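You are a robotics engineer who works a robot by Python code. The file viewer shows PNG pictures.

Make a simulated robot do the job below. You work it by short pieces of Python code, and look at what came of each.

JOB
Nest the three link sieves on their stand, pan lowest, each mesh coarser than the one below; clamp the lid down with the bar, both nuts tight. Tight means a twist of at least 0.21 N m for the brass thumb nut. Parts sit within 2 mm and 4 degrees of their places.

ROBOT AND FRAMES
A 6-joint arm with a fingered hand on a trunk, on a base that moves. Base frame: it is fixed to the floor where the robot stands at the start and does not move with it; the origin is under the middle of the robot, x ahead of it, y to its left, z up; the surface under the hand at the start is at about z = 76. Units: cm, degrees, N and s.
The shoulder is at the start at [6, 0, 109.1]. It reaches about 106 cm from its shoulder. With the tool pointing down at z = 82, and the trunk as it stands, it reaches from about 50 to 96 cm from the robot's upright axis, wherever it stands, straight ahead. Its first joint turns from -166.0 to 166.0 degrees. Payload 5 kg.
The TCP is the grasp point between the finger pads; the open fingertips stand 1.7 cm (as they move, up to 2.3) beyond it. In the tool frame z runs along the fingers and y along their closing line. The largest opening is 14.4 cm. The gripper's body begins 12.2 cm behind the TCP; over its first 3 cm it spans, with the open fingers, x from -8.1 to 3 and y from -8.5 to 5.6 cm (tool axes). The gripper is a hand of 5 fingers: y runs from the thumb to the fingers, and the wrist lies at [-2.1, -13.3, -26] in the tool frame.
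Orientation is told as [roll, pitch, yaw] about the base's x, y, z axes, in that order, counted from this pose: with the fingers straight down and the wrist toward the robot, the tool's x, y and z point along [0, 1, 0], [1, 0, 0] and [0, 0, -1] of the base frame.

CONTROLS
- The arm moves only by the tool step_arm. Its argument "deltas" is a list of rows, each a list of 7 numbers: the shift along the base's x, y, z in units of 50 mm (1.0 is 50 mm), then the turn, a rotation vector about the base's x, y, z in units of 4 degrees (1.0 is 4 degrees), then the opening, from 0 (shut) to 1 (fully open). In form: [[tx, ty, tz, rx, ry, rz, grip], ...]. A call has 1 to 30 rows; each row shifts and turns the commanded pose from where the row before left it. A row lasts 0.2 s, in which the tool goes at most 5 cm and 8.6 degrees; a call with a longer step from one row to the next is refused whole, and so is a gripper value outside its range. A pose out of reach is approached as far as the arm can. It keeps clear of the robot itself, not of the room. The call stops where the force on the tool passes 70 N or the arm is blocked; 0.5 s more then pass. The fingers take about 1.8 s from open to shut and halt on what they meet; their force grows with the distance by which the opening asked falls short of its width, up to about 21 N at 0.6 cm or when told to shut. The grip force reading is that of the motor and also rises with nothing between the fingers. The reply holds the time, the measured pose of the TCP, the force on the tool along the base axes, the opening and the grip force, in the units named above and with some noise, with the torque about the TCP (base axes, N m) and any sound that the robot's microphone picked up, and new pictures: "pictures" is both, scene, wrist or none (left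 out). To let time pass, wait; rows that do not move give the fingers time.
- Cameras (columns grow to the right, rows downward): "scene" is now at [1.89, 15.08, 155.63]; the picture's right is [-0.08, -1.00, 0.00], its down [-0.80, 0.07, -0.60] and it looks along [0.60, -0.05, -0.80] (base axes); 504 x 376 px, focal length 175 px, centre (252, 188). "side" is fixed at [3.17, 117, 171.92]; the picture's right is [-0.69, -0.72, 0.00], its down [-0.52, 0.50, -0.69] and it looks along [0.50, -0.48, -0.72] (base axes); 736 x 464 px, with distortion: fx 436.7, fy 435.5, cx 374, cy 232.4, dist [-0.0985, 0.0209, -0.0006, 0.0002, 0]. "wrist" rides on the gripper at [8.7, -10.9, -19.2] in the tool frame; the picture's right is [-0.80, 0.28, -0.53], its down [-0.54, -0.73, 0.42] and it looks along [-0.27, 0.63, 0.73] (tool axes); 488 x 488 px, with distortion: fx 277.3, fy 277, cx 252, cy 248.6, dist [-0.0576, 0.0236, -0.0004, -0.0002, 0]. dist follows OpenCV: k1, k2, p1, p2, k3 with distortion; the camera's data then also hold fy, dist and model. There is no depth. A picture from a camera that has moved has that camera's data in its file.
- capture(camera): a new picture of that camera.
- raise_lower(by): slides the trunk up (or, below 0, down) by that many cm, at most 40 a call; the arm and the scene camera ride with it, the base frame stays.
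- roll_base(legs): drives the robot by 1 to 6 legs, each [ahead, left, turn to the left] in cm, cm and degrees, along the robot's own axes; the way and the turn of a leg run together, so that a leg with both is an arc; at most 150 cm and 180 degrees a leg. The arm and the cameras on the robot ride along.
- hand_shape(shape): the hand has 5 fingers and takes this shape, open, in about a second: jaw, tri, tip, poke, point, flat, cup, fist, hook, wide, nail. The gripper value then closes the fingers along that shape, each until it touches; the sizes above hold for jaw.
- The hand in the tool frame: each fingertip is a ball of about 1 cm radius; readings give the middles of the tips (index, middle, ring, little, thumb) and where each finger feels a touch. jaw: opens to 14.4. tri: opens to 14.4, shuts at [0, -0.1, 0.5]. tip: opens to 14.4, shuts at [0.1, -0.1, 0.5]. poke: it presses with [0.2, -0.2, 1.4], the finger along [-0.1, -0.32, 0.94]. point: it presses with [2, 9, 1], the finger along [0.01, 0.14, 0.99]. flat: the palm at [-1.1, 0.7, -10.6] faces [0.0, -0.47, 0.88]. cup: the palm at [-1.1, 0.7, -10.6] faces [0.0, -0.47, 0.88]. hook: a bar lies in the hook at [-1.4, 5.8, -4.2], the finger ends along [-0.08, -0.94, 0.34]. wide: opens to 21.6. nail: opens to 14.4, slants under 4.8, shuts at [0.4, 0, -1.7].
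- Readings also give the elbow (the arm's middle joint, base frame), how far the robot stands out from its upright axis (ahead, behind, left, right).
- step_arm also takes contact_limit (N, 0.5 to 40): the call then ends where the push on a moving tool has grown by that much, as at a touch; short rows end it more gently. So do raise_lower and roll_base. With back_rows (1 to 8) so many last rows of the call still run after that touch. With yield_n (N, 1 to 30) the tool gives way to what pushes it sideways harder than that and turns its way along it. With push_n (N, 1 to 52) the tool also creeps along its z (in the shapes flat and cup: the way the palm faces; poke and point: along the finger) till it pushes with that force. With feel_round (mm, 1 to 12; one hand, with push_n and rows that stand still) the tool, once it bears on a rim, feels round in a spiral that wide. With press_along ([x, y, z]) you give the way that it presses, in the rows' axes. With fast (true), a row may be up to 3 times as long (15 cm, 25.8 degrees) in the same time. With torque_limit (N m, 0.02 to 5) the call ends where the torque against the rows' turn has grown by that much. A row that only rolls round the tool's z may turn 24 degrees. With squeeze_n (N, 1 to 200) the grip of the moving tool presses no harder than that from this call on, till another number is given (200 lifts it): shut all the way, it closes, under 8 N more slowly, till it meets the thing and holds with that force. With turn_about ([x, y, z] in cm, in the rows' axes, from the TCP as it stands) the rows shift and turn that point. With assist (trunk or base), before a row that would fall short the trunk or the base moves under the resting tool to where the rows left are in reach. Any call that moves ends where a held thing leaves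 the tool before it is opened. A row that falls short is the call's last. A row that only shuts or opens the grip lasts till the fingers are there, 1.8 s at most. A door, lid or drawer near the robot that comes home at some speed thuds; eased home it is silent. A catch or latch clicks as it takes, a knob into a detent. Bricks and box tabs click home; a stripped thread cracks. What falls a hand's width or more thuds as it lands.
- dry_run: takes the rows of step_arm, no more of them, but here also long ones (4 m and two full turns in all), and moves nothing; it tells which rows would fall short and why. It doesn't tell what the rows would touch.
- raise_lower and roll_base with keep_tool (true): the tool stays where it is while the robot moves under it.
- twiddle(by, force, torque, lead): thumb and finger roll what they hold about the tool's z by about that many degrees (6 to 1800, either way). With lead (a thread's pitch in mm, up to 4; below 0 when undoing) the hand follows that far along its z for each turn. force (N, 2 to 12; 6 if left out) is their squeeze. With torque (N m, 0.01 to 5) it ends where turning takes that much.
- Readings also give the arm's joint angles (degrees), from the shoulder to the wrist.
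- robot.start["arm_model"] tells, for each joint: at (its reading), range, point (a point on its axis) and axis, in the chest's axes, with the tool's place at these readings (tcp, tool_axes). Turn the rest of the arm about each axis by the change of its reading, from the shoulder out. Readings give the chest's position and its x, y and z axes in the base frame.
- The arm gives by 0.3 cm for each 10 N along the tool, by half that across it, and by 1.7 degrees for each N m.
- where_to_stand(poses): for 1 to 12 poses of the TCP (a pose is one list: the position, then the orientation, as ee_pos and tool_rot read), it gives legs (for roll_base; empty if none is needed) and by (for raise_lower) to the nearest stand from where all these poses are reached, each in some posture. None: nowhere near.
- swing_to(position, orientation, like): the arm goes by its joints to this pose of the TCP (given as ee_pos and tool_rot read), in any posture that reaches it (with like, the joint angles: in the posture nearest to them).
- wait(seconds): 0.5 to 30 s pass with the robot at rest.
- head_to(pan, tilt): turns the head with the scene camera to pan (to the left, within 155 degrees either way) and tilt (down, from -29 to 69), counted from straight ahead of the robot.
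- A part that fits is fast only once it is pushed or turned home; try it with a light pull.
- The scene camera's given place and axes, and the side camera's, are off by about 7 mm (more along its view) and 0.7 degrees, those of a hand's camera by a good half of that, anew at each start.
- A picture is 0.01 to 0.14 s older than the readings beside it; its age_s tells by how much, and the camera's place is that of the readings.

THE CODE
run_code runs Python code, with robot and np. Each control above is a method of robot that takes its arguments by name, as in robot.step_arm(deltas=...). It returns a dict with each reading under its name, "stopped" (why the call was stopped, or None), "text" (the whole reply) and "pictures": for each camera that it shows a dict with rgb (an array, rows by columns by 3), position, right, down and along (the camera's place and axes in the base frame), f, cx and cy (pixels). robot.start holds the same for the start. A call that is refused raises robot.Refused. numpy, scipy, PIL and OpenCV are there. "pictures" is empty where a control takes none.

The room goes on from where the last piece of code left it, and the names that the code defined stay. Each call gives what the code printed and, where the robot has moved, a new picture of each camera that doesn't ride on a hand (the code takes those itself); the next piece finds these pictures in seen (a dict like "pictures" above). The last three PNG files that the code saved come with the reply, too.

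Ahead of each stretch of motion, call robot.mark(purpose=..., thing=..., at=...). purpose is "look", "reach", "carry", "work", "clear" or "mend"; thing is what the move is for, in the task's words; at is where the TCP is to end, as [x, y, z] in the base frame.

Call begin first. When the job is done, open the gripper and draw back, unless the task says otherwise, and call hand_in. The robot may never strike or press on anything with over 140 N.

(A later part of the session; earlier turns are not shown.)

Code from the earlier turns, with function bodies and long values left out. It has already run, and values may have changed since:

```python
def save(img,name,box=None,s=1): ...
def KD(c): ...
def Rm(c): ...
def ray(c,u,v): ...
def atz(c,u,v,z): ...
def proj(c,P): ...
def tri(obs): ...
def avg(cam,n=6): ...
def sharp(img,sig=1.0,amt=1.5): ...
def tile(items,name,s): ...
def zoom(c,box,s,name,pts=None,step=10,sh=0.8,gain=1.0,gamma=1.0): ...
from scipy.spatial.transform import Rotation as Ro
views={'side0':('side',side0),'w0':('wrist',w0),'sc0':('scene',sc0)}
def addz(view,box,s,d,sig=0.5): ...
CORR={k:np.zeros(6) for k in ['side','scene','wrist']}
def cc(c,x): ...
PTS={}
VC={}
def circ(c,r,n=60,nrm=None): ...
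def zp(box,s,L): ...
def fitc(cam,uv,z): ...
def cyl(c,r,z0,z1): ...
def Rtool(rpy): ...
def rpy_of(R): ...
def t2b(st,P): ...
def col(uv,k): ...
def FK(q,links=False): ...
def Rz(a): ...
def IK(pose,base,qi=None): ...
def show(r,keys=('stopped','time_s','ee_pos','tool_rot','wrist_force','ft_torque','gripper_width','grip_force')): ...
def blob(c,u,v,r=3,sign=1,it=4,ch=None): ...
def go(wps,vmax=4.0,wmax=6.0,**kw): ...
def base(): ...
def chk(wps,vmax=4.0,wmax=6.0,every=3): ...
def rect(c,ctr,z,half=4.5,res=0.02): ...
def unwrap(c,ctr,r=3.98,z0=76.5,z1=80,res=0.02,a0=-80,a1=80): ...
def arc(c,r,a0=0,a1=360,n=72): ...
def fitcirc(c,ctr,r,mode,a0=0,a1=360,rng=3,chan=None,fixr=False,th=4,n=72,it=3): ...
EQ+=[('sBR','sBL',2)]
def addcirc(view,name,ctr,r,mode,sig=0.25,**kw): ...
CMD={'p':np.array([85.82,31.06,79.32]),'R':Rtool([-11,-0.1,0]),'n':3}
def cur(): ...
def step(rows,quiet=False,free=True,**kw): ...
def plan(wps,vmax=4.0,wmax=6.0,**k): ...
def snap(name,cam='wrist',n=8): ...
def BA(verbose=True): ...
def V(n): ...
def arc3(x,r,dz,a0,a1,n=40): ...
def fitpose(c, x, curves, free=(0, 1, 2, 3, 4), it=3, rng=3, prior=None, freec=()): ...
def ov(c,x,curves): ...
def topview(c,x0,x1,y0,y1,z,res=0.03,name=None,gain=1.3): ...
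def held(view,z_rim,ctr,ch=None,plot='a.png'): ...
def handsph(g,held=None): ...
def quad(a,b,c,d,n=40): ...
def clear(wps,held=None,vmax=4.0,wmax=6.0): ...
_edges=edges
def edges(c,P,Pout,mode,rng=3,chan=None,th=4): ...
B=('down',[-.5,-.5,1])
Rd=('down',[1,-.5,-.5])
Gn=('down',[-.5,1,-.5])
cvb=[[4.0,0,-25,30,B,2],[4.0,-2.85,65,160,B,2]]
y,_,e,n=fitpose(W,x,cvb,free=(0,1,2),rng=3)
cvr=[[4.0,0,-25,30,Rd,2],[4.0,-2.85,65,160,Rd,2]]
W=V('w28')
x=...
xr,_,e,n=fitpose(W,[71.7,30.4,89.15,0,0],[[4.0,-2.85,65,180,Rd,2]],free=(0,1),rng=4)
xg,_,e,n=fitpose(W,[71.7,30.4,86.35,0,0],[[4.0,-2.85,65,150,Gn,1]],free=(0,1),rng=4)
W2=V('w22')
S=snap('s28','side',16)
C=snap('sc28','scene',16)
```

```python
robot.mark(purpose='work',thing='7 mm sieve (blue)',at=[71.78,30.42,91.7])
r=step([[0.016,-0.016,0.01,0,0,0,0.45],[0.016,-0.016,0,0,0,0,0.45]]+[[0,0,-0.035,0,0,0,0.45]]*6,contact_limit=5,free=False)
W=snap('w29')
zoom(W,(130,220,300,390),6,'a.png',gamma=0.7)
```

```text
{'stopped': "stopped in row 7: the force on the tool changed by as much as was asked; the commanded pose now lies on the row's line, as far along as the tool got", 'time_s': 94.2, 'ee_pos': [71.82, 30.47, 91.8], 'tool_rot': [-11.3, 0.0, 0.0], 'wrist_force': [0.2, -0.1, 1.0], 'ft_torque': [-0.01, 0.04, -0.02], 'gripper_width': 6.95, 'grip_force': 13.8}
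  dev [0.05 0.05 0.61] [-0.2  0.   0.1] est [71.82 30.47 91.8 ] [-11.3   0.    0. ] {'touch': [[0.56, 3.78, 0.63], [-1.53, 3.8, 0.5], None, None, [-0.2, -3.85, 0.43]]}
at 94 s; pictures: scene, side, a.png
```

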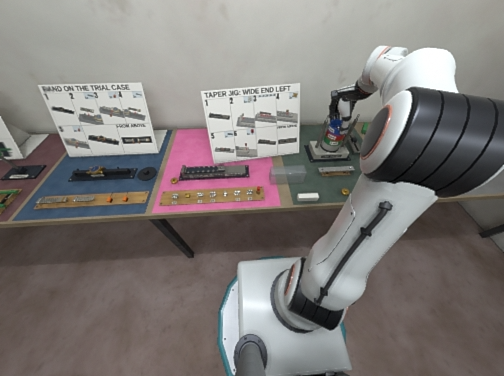

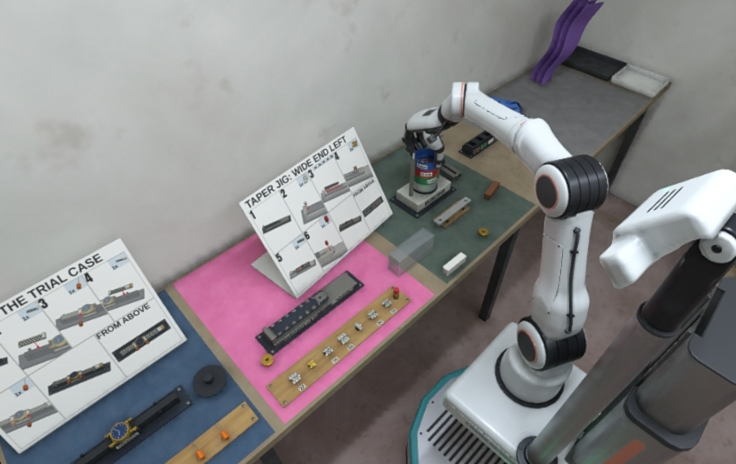

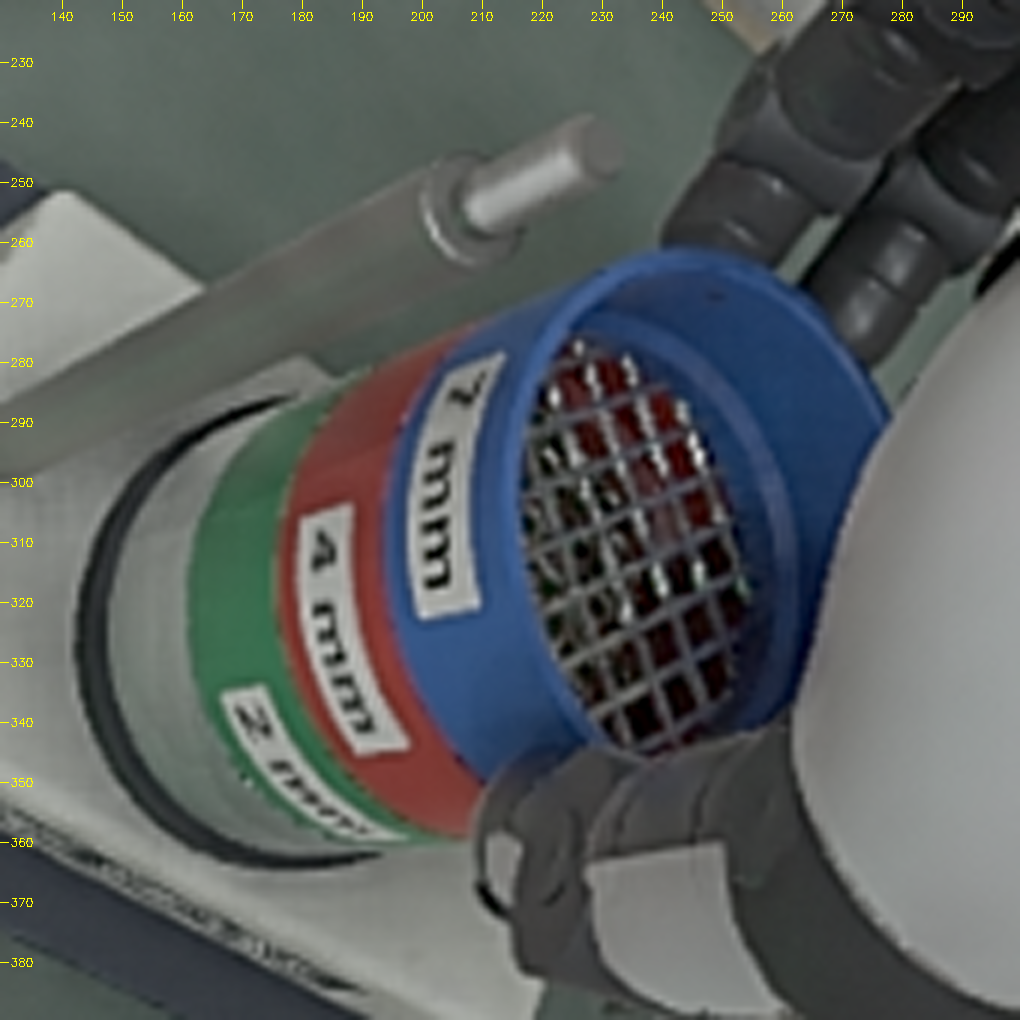

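```python
robot.mark(purpose='clear',thing='7 mm sieve (blue)',at=[71.5,30.6,99])
r=step([[0,0,0,0,0,0,0.56],[0,0,0,0,0,0,0.64],[0,0,0,0,0,0,0.70],[0,0,0,0,0,0,0.70]],quiet=True)
r=go([([71.6,30.6,99],[-11,0,0],0.70)],vmax=2.8)
W=snap('w30')
print('ring',fitcirc(W,[71.7,30.25,79.9],4.32,'up',a0=40,a1=190,fixr=True)[:3])
cvq=[[4.0,-2.85,60,180,B,2],[4.0,0,-130,30,B,2],[3.85,0,60,200,('ridge',[0,0,1]),.5]]
x,cv,e,n=fitpose(W,[71.76,30.3,92.0,0,0],cvq);print(x,e,n)
zoom(W,(100,230,270,400),5,'a.png',ov(W,x,cv),gamma=0.7)
W2=V('w2')
for z in (76.8,77.0,77.2):
    for v in('w2','w1','side0'): print(v,fitcirc(V(v),[61.9,115.1,z],4.02,('up',[-1,0,1]),a0=-70,a1=110,th=.5)[:3])
print(PTS['lidk'])
zoom(W2,(15,120,105,195),11,'b.png',col(proj(W2,cyl([61.9,115.1],1.19,77.0,78.8)),0)+col(proj(W2,cyl([61.9,115.1],4.0,76.75,77.0)),1),gamma=0.55)
```

```text
{'stopped': None, 'time_s': 98.0, 'ee_pos': [71.67, 30.54, 99.04], 'tool_rot': [-10.8, -0.1, -0.2], 'wrist_force': [0.0, 0.4, -1.2], 'ft_torque': [-0.01, -0.02, 0.01], 'gripper_width': 9.98, 'grip_force': 0.1}
  dev [ 0.07 -0.06  0.04] [ 0.2 -0.1 -0.2] est [71.62 30.58 99.01] [-10.93  -0.03  -0.07] {}
ring (array([71.92, 30.26, 79.9 ]), 4.32, 0.011)
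[71.94 30.23 92.07 -0.67 -0.31] 0.01 [30, 40, 35]
w2 (array([ 62.1 , 115.26,  76.8 ]), 4.013, 0.001)
w1 (array([ 62.03, 115.2 ,  76.8 ]), 4.006, 0.002)
side0 (array([ 62.15, 115.12,  76.8 ]), 3.966, 0.022)
w2 (array([ 61.97, 115.16,  77.  ]), 3.99, 0.001)
w1 (array([ 61.94, 115.13,  77.  ]), 3.993, 0.002)
side0 (array([ 62.02, 115.12,  77.  ]), 3.959, 0.021)
w2 (array([ 61.83, 115.06,  77.2 ]), 3.968, 0.001)
w1 (array([ 61.86, 115.07,  77.2 ]), 3.979, 0.008)
side0 (array([ 61.9 , 115.12,  77.2 ]), 3.951, 0.021)
[ 61.95 115.16  78.79]
at 98 s; pictures: scene, side, a.png, b.png
```

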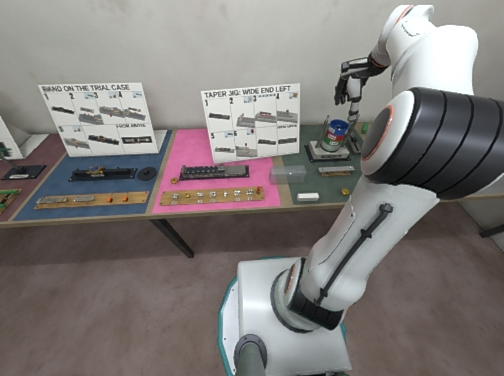

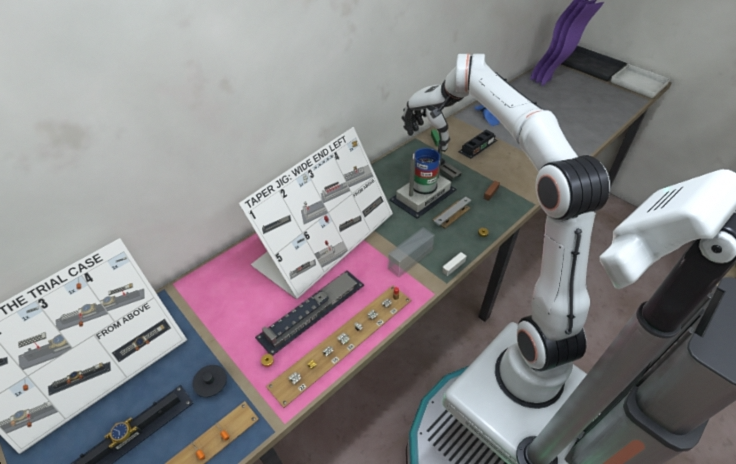

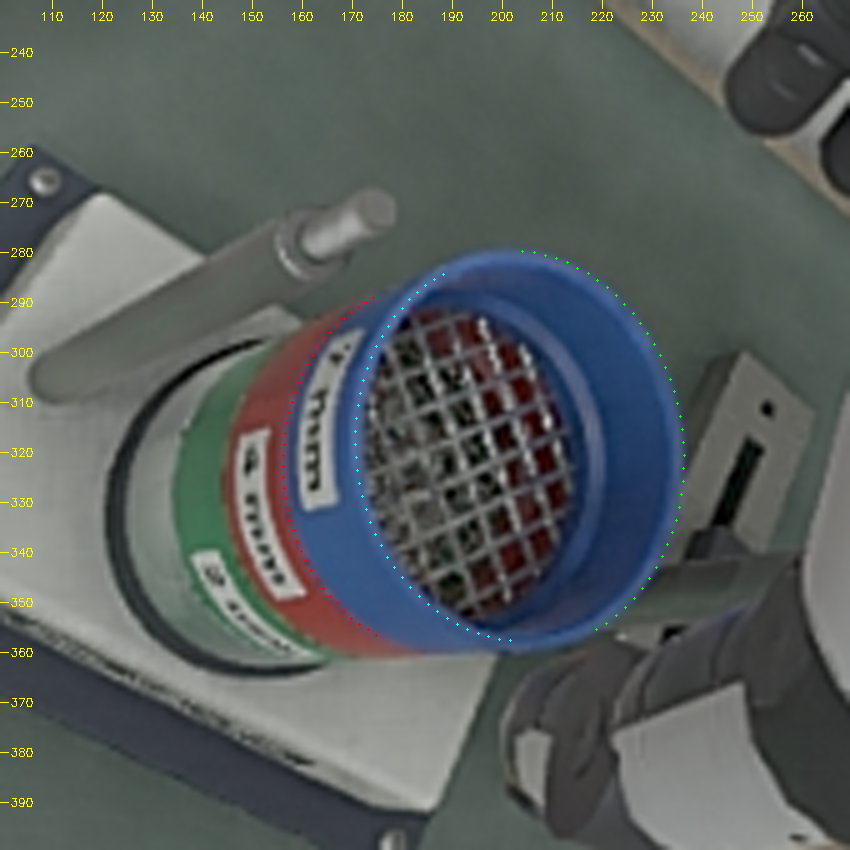

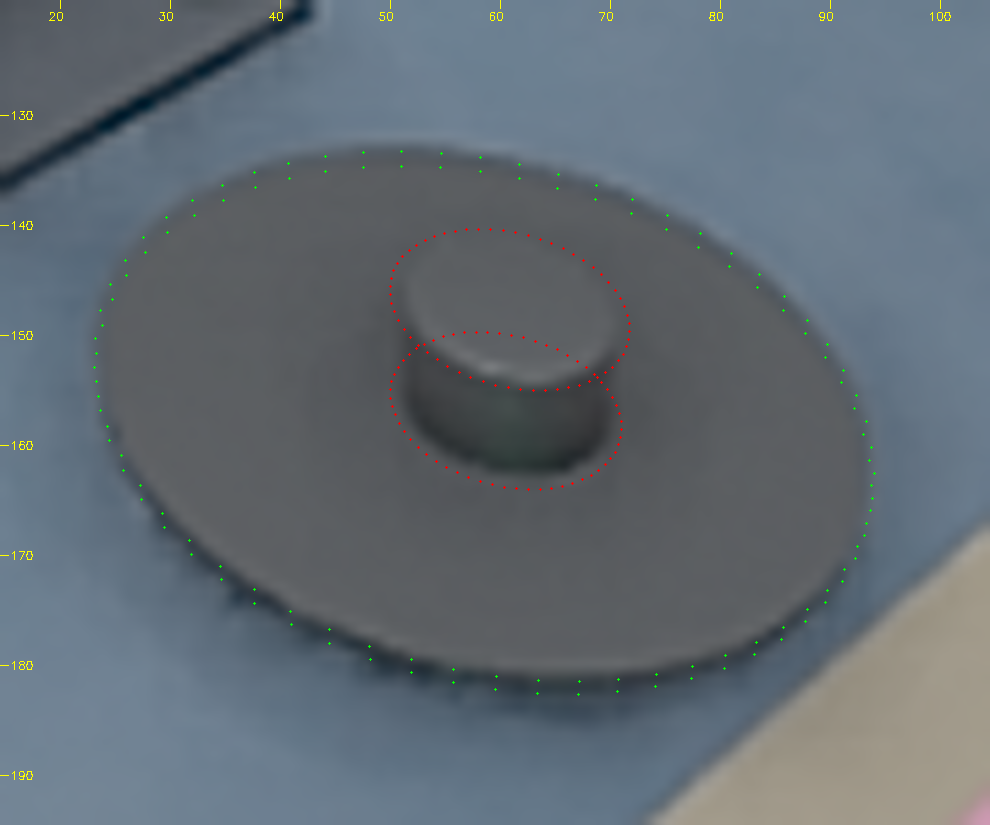

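```python
robot.mark(purpose='reach',thing='lid',at=[61.67,115.4,78.75])
wps=[([69.5,35,101.5],[-10,0,1],0.68),([63,58,101.5],[-6,0,8],0.55),([60,88,96],[-2,0,18],0.4),([61.2,111,88],[0,0,24],0.33),([61.67,115.4,82.5],[0,0,25],0.32)]
clear(wps);chk(wps,every=6)
r=go(wps,vmax=4.3);print(r['fingertips'])
W=snap('w31')
print(fitcirc(W,[61.95,115.15,77.05],4.0,('up',[-1,0,1]),a0=-30,a1=180,th=.5,rng=5)[:3])
zoom(W,(130,200,350,420),4.5,'a.png',col(proj(W,cyl([61.95,115.15],1.1,77.05,78.8)),0)+col(proj(W,circ([61.95,115.15,77.05],4.0)),1),gamma=0.55)
```

```text
postL 4.3 [ 68.2  38.6 101.5] [-1.6  5.9  0.6]
postR 6.2 [71.6 30.6 99. ] [-3.9  6.1  0. ]
[ 71.6  30.6  99.  -10.9  -0.   -0.1   0.7] [ 27.  11.  82.  -6.  58. -49.] 0.0 j6 [ 58.  33. 125.] 0.125
[ 65.   48.8 101.5  -7.5   0.    5.1   0.6] [ 11.  -7.  99. -11.  60. -36.] 0.0 j6 [ 52.  49. 128.] 0.125
[61.  72.2 99.8 -3.9  0.  12.8  0.5] [-18. -11. 105. -24.  58.  -7.] 0.0 j6 [ 48.  69. 126.] 0.12
[60.2 95.3 94.2 -1.2  0.  20.   0.4] [-41.   7.  94. -34.  54.  16.] 0.0 j6 [ 48.  89. 120.] 0.123
[ 61.6 114.7  83.7   0.    0.   24.8   0.3] [-52.  34.  71. -37.  51.  27.] 0.0 j6 [ 50. 107. 110.] 0.105
[ 61.7 115.4  82.5   0.    0.   25.    0.3] [-52.  35.  70. -38.  51.  28.] 0.0 j6 [ 50. 108. 109.] 0.103
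25 rows
{'stopped': None, 'time_s': 103.8, 'ee_pos': [61.67, 115.33, 82.45], 'tool_rot': [0.5, -0.1, 25.2], 'wrist_force': [0.2, 0.1, -0.1], 'ft_torque': [0.03, 0.01, 0.01], 'gripper_width': 4.68, 'grip_force': 0.0}
  dev [ 0.   -0.07 -0.05] [0.5  0.12 0.2 ] est [ 61.67 115.38  82.49] [ 0.13 -0.02 25.05] {}
[[0.9, 3.23, 0.57], [-1.6, 3.3, 0.52], [-3.94, 3.42, 0.0], [-6.04, 3.7, -1.73], [0.04, -3.37, 0.44]]
(array([ 61.62, 115.11,  77.05]), 4.064, 0.01)
at 104 s; pictures: scene, side, a.png
```

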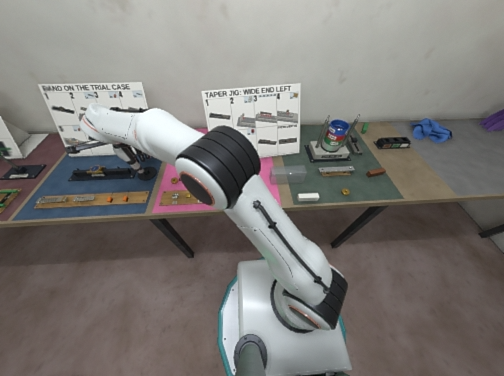

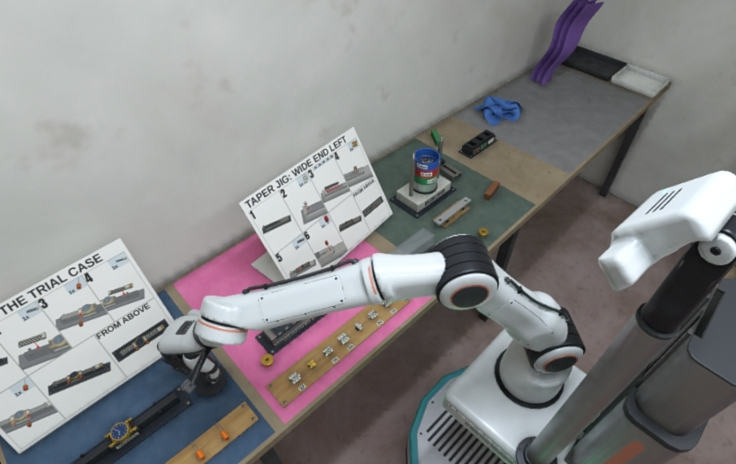

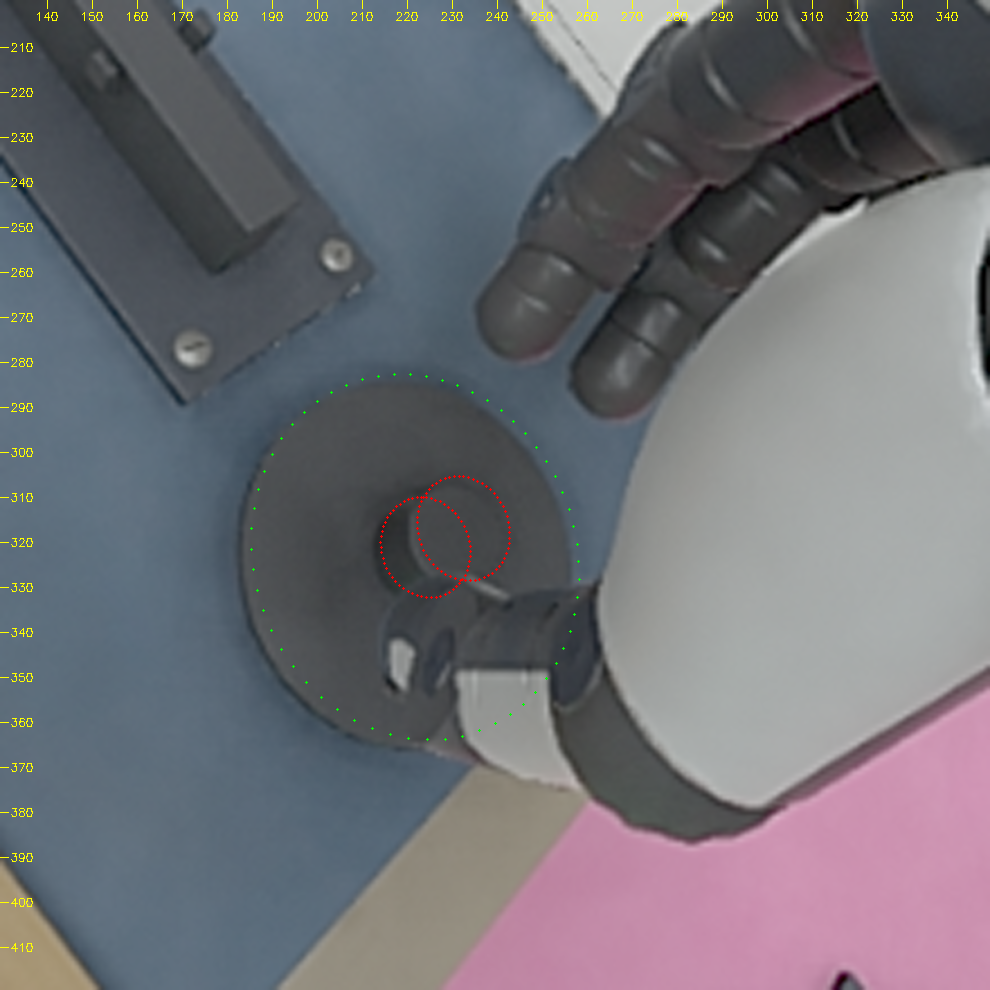

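```python
addz('w31',(130,200),4.5,dict(tB=(337,255),tF=(192,349)),0.5)
addz('w24',(0,0),2.3,dict(jB=(350,925),jF=(240,1095),trBR=(297,478),taBL=(597,1026)),0.6)
addz('w25',(150,200),4,dict(jB=(152,826)),0.6)
LIDE=('up',[-1,0,1])
for v in('w1','w2','w31'): print(addcirc(v,'lid',[61.9,115.12,77.05],4.0,LIDE,a0=-30,a1=170 if v=='w31' else 120,th=.5,rng=4,sig=0.4))
EQ+=[('lid','lidk',0),('lid','lidk',1)]
BA(['lid','lidk','tB','tF','nut2','nut1','jB','pLt','pRt'])
W=V('w31');print(VC['w31'],W['tool'][0],W['position'],W['tool'][0]+W['tool'][1]@[8.7,-10.9,-19.2])
print(fitcirc(W,PTS['lid'],4.0,LIDE,a0=-110,a1=170,th=.5,rng=3)[:3])
# mean mount of the hand camera from all readings
M=[views[v][1]['mount'] for v in views if 'mount' in views[v][1]]
MP=np.mean([m[0] for m in M],0);MR=Ro.from_matrix([m[1] for m in M]).mean().as_matrix();print(MP,MR*100,len(M))
def Vt(v,p=None,R=None):
    c=dict(views[v][1]);p0,R0_=c['tool'];p=p0 if p is None else p;R=R0_ if R is None else R
    c['position']=p+R@MP;c['right'],c['down'],c['along']=MR@R.T
    return cc(c,CORR['wrist'])
print('by tool pose',fitcirc(Vt('w31'),PTS['lid'],4.0,LIDE,a0=-110,a1=170,th=.5,rng=4)[:3])
```

```text
(array([ 61.93, 115.13,  77.05]), 3.978, 0.016, 72)
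(array([ 61.93, 115.14,  77.05]), 3.985, 0.001, 72)
(array([ 61.62, 115.11,  77.05]), 4.065, 0.01, 72)
side [-0.05 -0.32  0.04 -0.16  0.22 -0.23] [0.33 0.39 0.23 0.17 0.15 0.11]
scene [ 0.1   0.06 -0.17  0.19  0.2   0.61] [0.36 0.41 0.36 0.28 0.2  0.18]
wrist [ 0.12  0.23 -0.08  0.19  0.02  0.21] [0.2  0.24 0.22 0.11 0.11 0.09]
pLt [71.61 36.52 96.29] [0.26 0.24 0.17]
pRt [71.75 23.54 96.29] [0.27 0.26 0.17]
nut1 [46.81 30.64 77.62] [0.27 0.25 0.22]
nut2 [ 56.68 101.98  77.62] [0.28 0.25 0.22]
lidk [ 61.64 114.91  78.98] [0.3  0.24 0.25]
jB [63.7  99.73 76.76] [0.28 0.25 0.22]
tB [ 64.85 121.46  76.82] [0.33 0.26 0.28]
tF [ 60.5  121.41  76.7 ] [0.31 0.26 0.28]
lid [ 61.64 114.9   77.18] [0.3  0.24 0.25]
cost 35.193367185725926 457 []
[ 0.06  0.    0.03  0.   -0.05  0.03] [ 61.67 115.38  82.49] [ 48.2  118.28 101.67] [ 48.12 118.61 101.7 ]
(array([ 61.61, 114.9 ,  77.18]), 4.047, 0.013)
[  8.69 -10.89 -19.18] [[-79.64  28.42 -53.38]
 [-54.26 -72.54  42.34]
 [-26.69  62.69  73.2 ]] 25
by tool pose (array([ 61.55, 114.82,  77.18]), 4.07, 0.011)
at 104 s; pictures: none, as the robot has not moved
```

```python
print(proj(Vt('w31'),CMD['p']+np.array([[0.85,3.28,0.58],[-1.6,3.3,0.58]])@CMD['R'].T))
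robot.mark(purpose='reach',thing='lid',at=[61.34,115.13,78.8])
r=go([([61.36,115.15,80.3],[0,0,25],0.30),([61.34,115.13,78.8],None,0.28)],vmax=0.8,contact_limit=3)
W=snap('w32')
x,rr,e,uv=fitcirc(Vt('w32'),PTS['lid'],4.0,LIDE,a0=40,a1=180,th=.5,rng=4,fixr=True);print(x,rr,e,len(uv))
zoom(W,(170,230,320,380),6,'a.png',col(uv,1),gamma=0.55)
```

```text
[[247.67 270.52]
 [268.43 283.89]]
{'stopped': None, 'time_s': 105.8, 'ee_pos': [61.39, 115.09, 78.71], 'tool_rot': [0.4, -0.1, 25.2], 'wrist_force': [0.3, 0.4, -0.1], 'ft_torque': [0.01, 0.0, -0.02], 'gripper_width': 4.23, 'grip_force': 0.0}
  dev [ 0.05 -0.04 -0.09] [0.4  0.08 0.2 ] est [ 61.35 115.12  78.78] [ 0.08 -0.02 25.04] {}
[ 61.52 114.9   77.18] 4.0 0.009 64
at 106 s; pictures: scene, side, a.png
```

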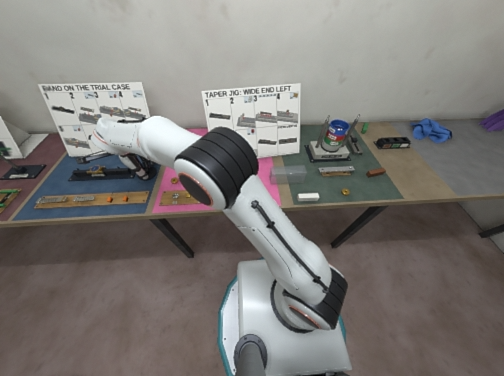

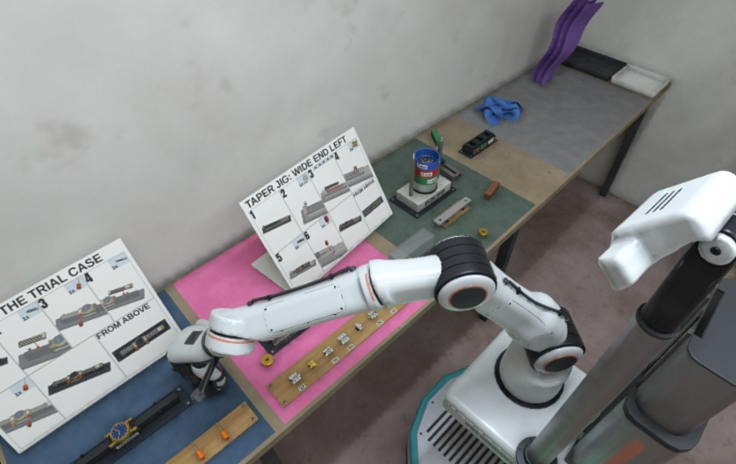

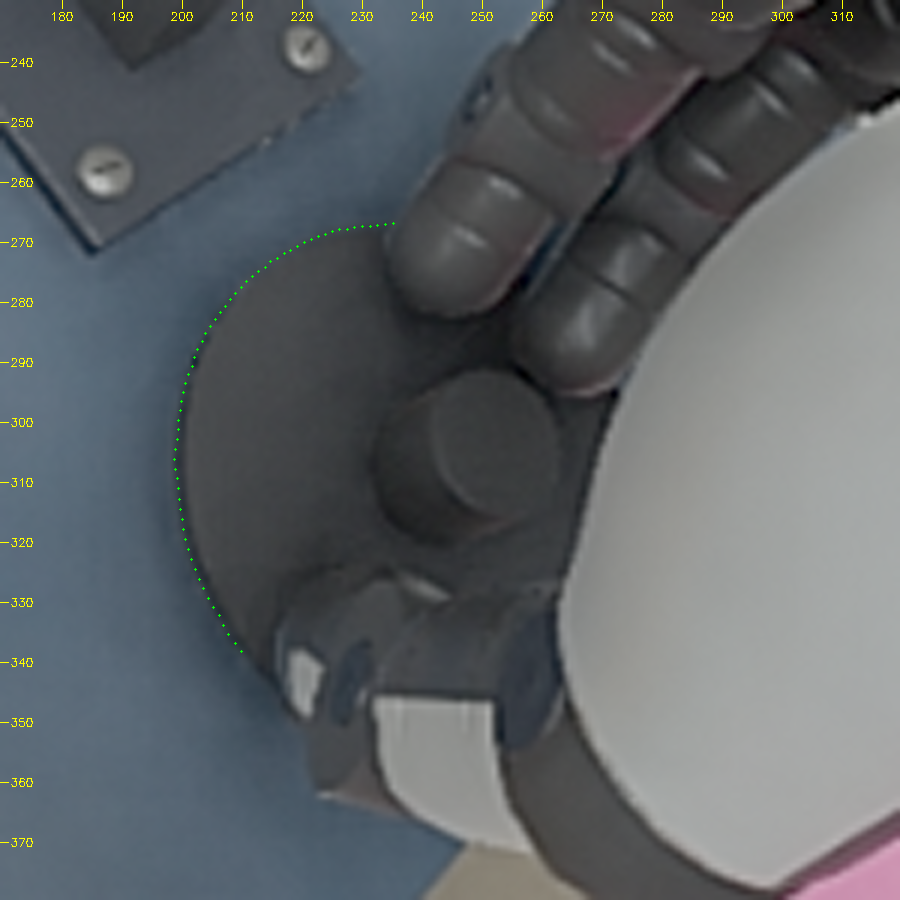

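```python
r=step([[0,0,0,0,0,0,0.07]]*2,squeeze_n=8);print(r['fingertips'])
W=snap('w33')
x,rr,e,uv=fitcirc(Vt('w33'),PTS['lid'],4.0,LIDE,a0=45,a1=170,th=.5,rng=4,fixr=True);print(x,rr,e,len(uv))
zoom(W,(170,230,320,380),6,'a.png',col(uv,1),gamma=0.55)
```

```text
{'stopped': None, 'time_s': 107.3, 'ee_pos': [61.39, 115.1, 78.73], 'tool_rot': [0.5, -0.1, 25.2], 'wrist_force': [-0.9, 0.4, -0.2], 'ft_torque': [0.05, 0.01, -0.03], 'gripper_width': 1.52, 'grip_force': 5.2}
  dev [ 0.04 -0.02 -0.05] [0.41 0.11 0.16] est [ 61.36 115.12  78.77] [ 0.16 -0.04 25.07] {'mean force': [-0.03, 0.1, 0.09], 'touch': [[0.16, 0.68, 0.47], [-1.1, 0.95, 0.61], None, None, [-0.35, -0.94, 0.45]]}
[[0.95, 1.32, 0.48], [-1.57, 1.52, 0.57], [-3.98, 1.03, 0.02], [-6.12, 1.32, -1.76], [0.11, -1.91, 0.42]]
[ 61.23 114.78  77.18] 4.0 0.016 72
at 107 s; pictures: scene, side, a.png
```

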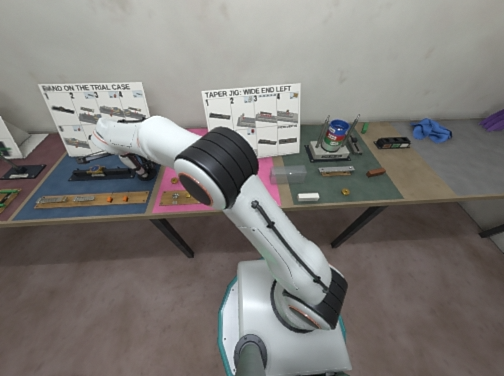

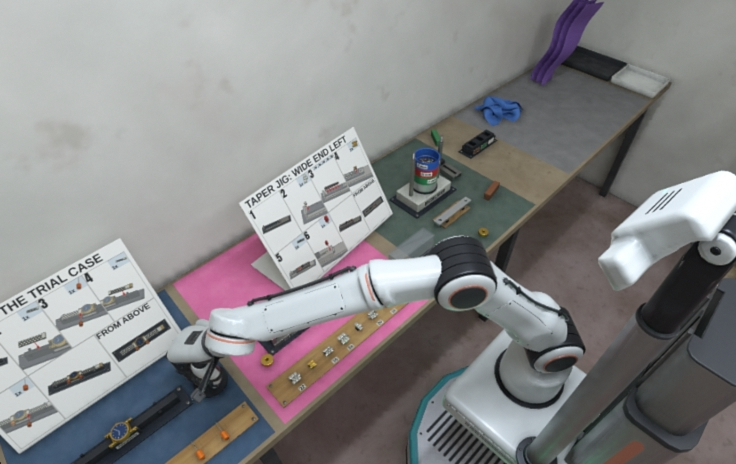

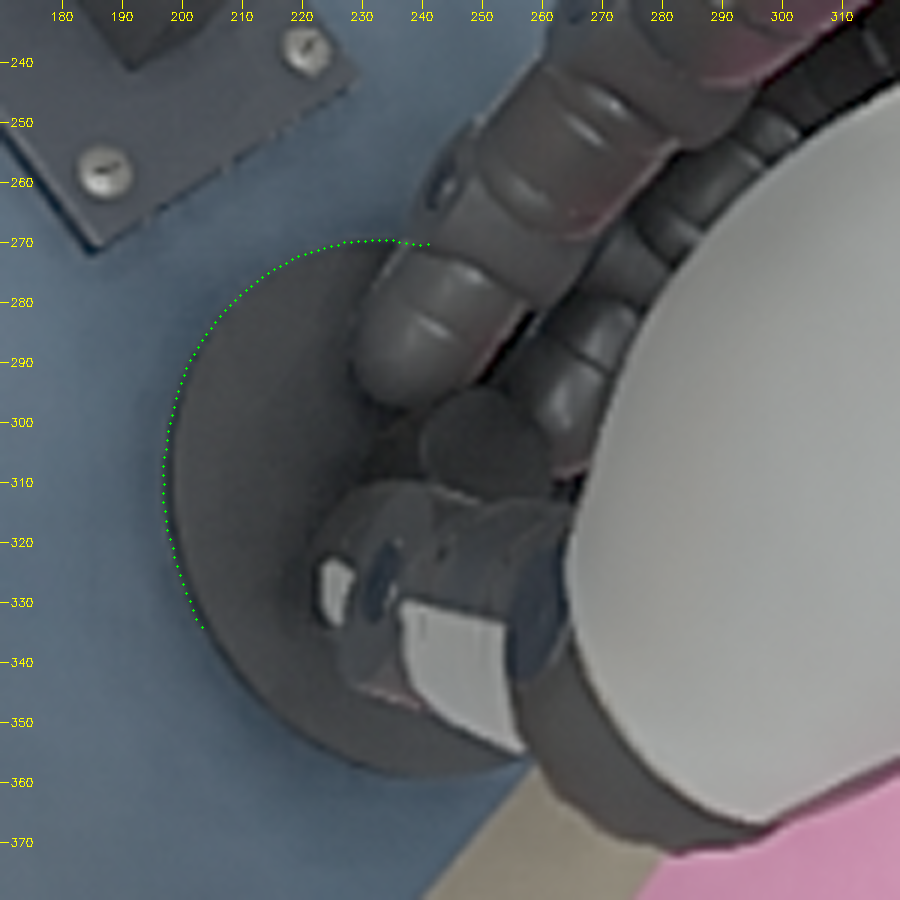

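```python
r=step([[0,0,0,0,0,0,0.0]]*2,squeeze_n=9)
W=snap('w34');zg=CMD['p'][2]
LID=[[3.6*np.cos(a)-0.47,3.6*np.sin(a),z,0.5] for a in np.linspace(0,6.28,16,endpoint=False) for z in(1.9,2.4)]
robot.mark(purpose='carry',thing='lid',at=[71.56,30.5,94.0])
wps=[([61.3,114.3,83],[0,0,25]),([60.5,103,92],[0,0,24]),([60,78,100],[0,0,20]),([65,48,103],[0,0,16]),([70.5,33,101.8],[0,0,15]),[71.5,30.7,99],[71.56,30.5,96.2]]
clear(wps,LID);chk(wps,every=8)
r=go(wps,vmax=4.3)
W=snap('w35');S=snap('s35','side')
zoom(W,(110,220,320,400),5,'a.png',gamma=0.6)
zoom(S,(395,115,465,205),10,'b.png')
```

```text
{'stopped': None, 'time_s': 108.0, 'ee_pos': [61.33, 115.07, 78.88], 'tool_rot': [0.5, -0.1, 25.2], 'wrist_force': [-0.3, -0.5, 0.7], 'ft_torque': [0.02, -0.04, -0.04], 'gripper_width': 1.2, 'grip_force': 6.4}
  dev [-0.03 -0.05  0.11] [0.33 0.08 0.13] est [ 61.35 115.11  78.79] [ 0.23 -0.05 25.1 ] {'mean force': [-0.03, 0.03, 0.06], 'touch': [[0.2, 0.67, 0.47], [-1.13, 0.92, 0.64], None, None, [-0.32, -0.95, 0.37]]}
postL 2.0 [71.6 30.5 96.2] [2.9 1.4 2.4]
postR 1.8 [71.6 30.5 96.2] [-3.8 -1.4  2.4]
[ 61.4 115.1  78.8   0.2  -0.   25.1   0. ] [-52.  36.  75. -38.  45.  33.] 0.0 j6 [ 50. 107. 105.] 0.1
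[60.3 95.  95.5  0.   0.  22.9  0. ] [-40.   5.  94. -29.  54.  10.] 0.0 j6 [ 49.  88. 121.] 0.122
[ 61.4  64.4 101.9   0.    0.   18.    0. ] [ -2. -12. 103.  -5.  63. -37.] 0.0 j6 [ 49.  58. 128.] 0.127
[ 70.   34.2 102.1   0.    0.   15.    0. ] [ 32.  15.  72.   5.  80. -74.] 0.0 j6 [ 58.  29. 128.] 0.118
[71.6 30.5 96.2  0.   0.  15.   0. ] [ 34.  20.  74.  10.  75. -78.] 0.0 j6 [ 59.  25. 122.] 0.119
27 rows
{'stopped': None, 'time_s': 113.9, 'ee_pos': [71.54, 30.53, 96.16], 'tool_rot': [-0.1, 0.0, 14.9], 'wrist_force': [-1.0, -0.1, -0.8], 'ft_torque': [-0.02, -0.02, 0.01], 'gripper_width': 0.86, 'grip_force': 9.4}
  dev [-0.02  0.03 -0.04] [-0.1  -0.03 -0.1 ] est [71.56 30.51 96.19] [-0.02  0.   14.98] {'touch': [[0.27, 0.48, 0.51], [-1.21, 0.95, 0.59], None, None, [-0.35, -0.96, 0.53]]}
at 114 s; pictures: scene, side, a.png, b.png
```

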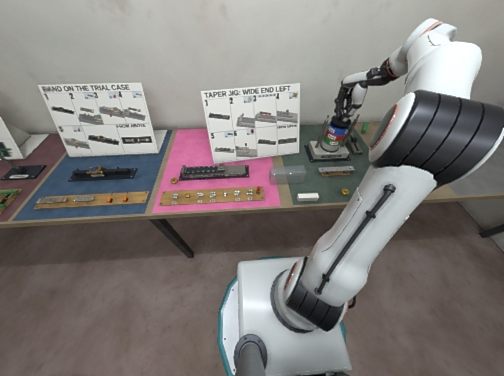

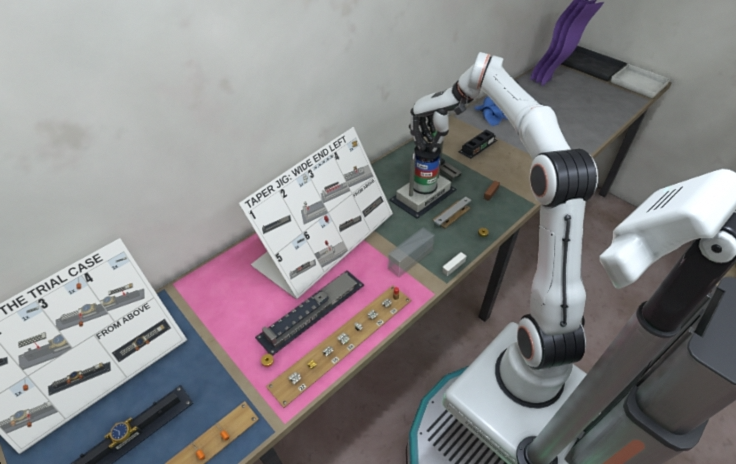

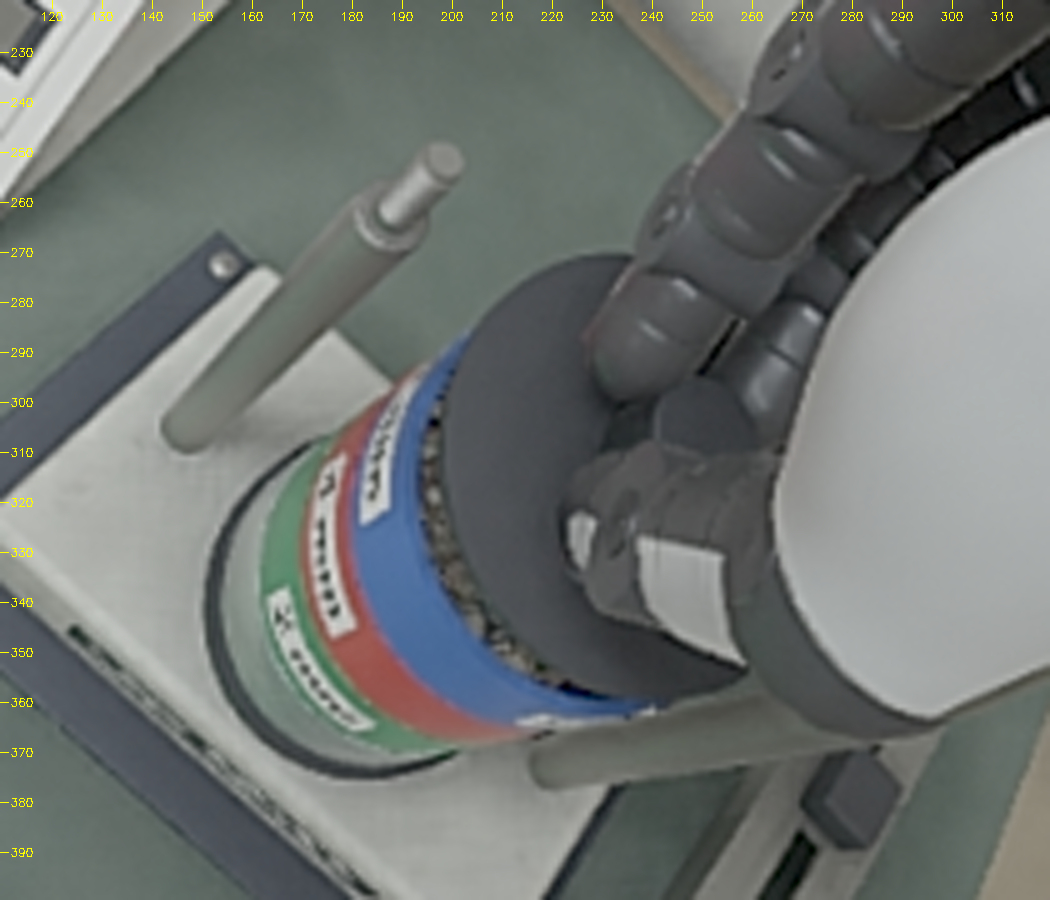

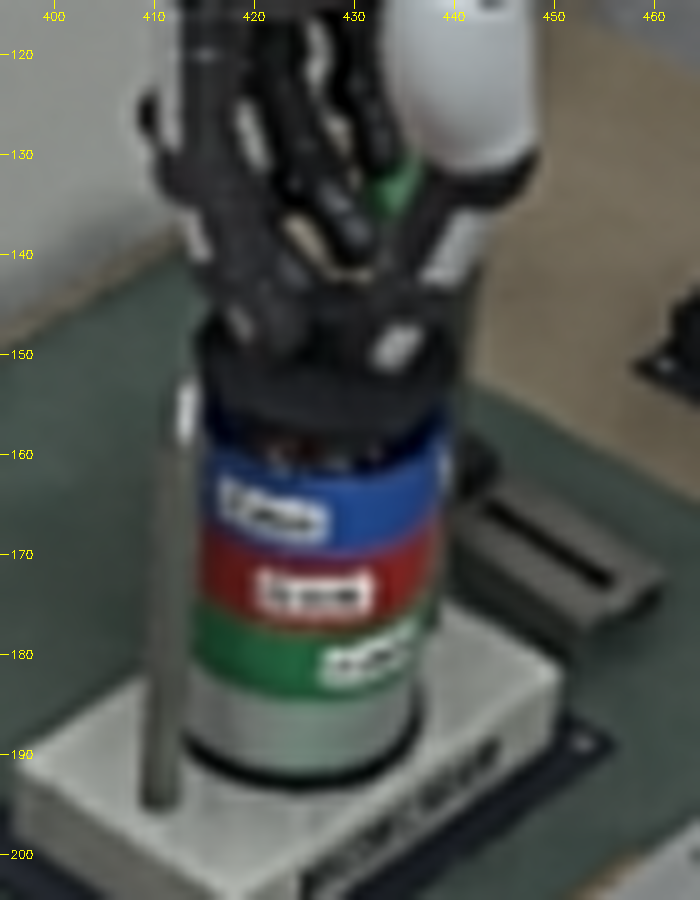

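```python
addz('w35',(110,220),5,dict(sBL=(224,265),pLb=(187,428),pLt=(443,162),pLs=(394,218),pRb=(555,763)),0.6)
BA(['pLt','pRt','pLs','cFL'])
W=V('w35');print(VC['w35'])
cen=(PTS['pLb']+PTS['pRb'])/2;print('centre',cen)
print('ring',fitcirc(W,[cen[0],cen[1],cen[2]],4.32,'up',a0=70,a1=200,fixr=True)[:3])
xb,_,e,n=fitpose(W,[cen[0],cen[1],92.05,0,0],[[4.0,-2.85,110,215,B,2]],free=(0,1),rng=4);print('blue',xb,e,n)
xr,_,e,n=fitpose(W,[cen[0],cen[1],89.2,0,0],[[4.0,-2.85,90,200,Rd,2]],free=(0,1),rng=4);print('red',xr,e,n)
cvl=[[4.0,-0.05,50,90,'up',1.5],[4.0,-0.3,100,240,'up',1.5]]
for z in (94.4,94.5,94.6):
    x,_,e,n=fitpose(W,[cen[0],cen[1],z,0,0],cvl,free=(0,1),rng=4);print('lid',x,e,n)
y,_,e,n=fitpose(W,[cen[0],cen[1],94.5,0,0],cvl,rng=4,prior={2:(94.5,.1)});print('lid',y,e,n)
W4=Vt('w34');x4,_,e,n=fitpose(W4,[61.3,114.8,77.1,0,0],[[4.0,-0.05,60,100,'up',1.5],[4.0,-0.3,110,250,'up',1.5]],free=(0,1),rng=4);print('on table',x4,e,n,W4['tool'][0])
def lidov(c,x): return ov(c,x,[[4.0,-0.3,60,250],[1.1,1.7,0,360]])
save(np.hstack([zoom(W4,(185,255,285,370),7,None,lidov(W4,x4),gamma=0.5),zoom(W,(185,255,285,370),7,None,lidov(W,fitpose(W,[cen[0],cen[1],94.5,0,0],cvl,free=(0,1),rng=4)[0]),gamma=0.5)]),'a.png')
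```

```text
side [-0.06 -0.36  0.07 -0.17  0.23 -0.24] [0.33 0.39 0.23 0.17 0.15 0.11]
scene [ 0.12  0.04 -0.12  0.18  0.19  0.61] [0.36 0.41 0.35 0.27 0.2  0.18]
wrist [ 0.15  0.2  -0.    0.18  0.01  0.2 ] [0.19 0.22 0.2  0.1  0.11 0.09]
pLt [71.69 36.47 96.26] [0.23 0.22 0.16]
pLs [71.69 36.47 93.99] [0.23 0.22 0.17]
pRt [71.85 23.5  96.26] [0.24 0.23 0.16]
cFL [66.93 38.1  79.89] [0.23 0.23 0.17]
cost 36.40199329063718 473 []
[-0.01 -0.06 -0.01 -0.03  0.01 -0.01]
centre [71.77 29.99 79.9 ]
ring (array([71.77, 30.03, 79.9 ]), 4.32, 0.011)
blue [71.8  29.98 92.05  0.    0.  ] 0.01 [25]
red [71.79 30.05 89.2   0.    0.  ] 0.01 [27]
lid [71.58 30.14 94.4   0.    0.  ] 0.023 [10, 27]
lid [71.53 30.15 94.5   0.    0.  ] 0.018 [10, 28]
lid [71.47 30.15 94.6   0.    0.  ] 0.029 [10, 30]
lid [71.44 30.16 94.43  4.33  0.75] 0.017 [10, 29]
on table [ 61.44 114.76  77.1    0.     0.  ] 0.009 [10, 33] [ 61.35 115.11  78.79]
at 114 s; pictures: a.png
```

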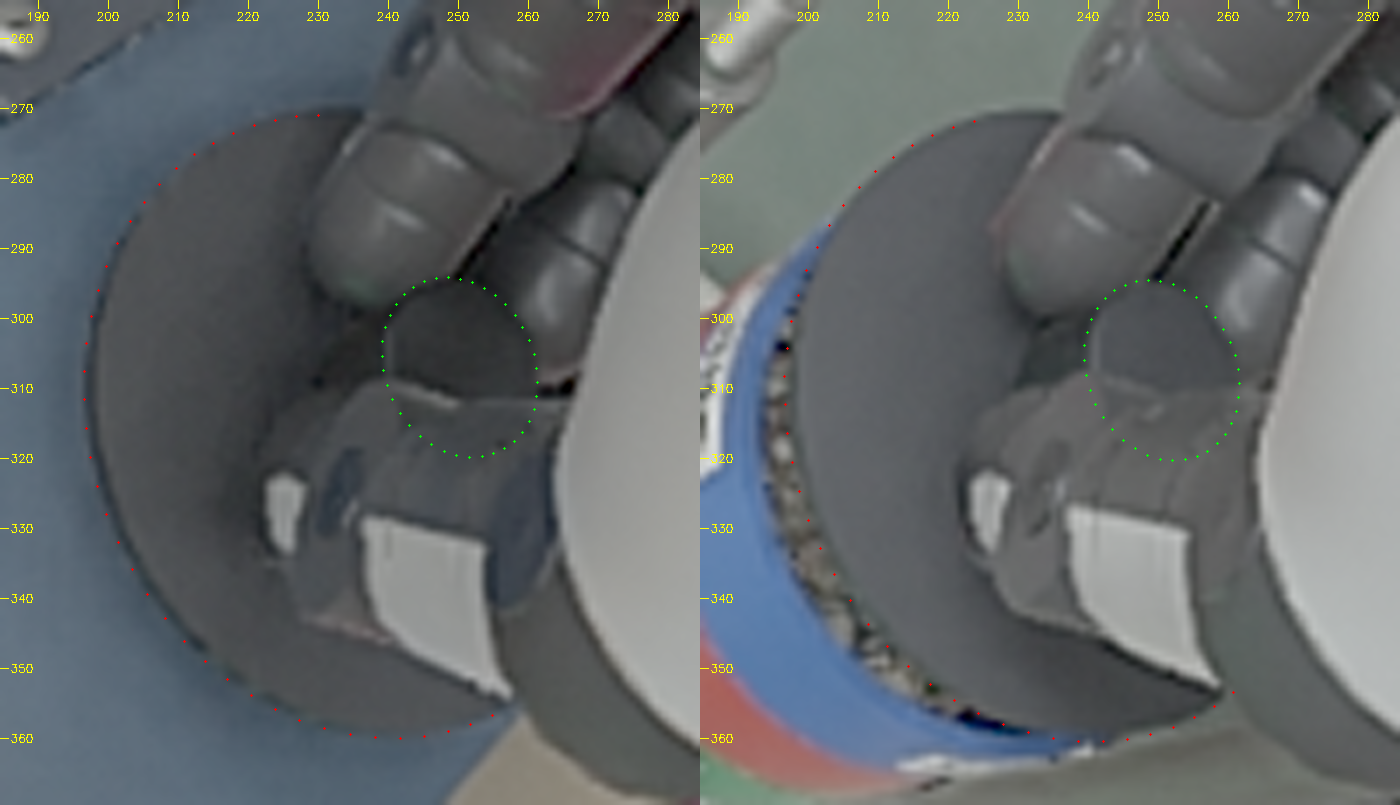

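```python
robot.mark(purpose='carry',thing='lid',at=[71.79,30.36,94.0])
r=go([([71.79,30.36,95.3],[0,0,15]),[71.79,30.36,93.5]],vmax=0.35,contact_limit=3.5)
W=snap('w36');S=snap('s36','side')
zoom(W,(150,240,300,390),6,'a.png',gamma=0.6)
zoom(S,(395,125,465,205),10,'b.png')
```

```text
{'stopped': "stopped in row 9: the force on the tool changed by as much as was asked; the commanded pose now lies on the row's line, as far along as the tool got", 'time_s': 116.3, 'ee_pos': [71.85, 30.46, 94.13], 'tool_rot': [0.0, 0.0, 14.9], 'wrist_force': [-0.7, 0.0, 1.3], 'ft_torque': [0.01, 0.02, 0.0], 'gripper_width': 0.79, 'grip_force': 9.0}
  dev [0.06 0.1  0.63] [-0.   0.  -0.1] est [71.85 30.46 94.13] [ 0.   0.  14.9] {'touch': [[0.23, 0.62, 0.49], [-1.25, 0.89, 0.57], None, None, [-0.36, -0.97, 0.44]]}
at 116 s; pictures: scene, side, a.png, b.png
```

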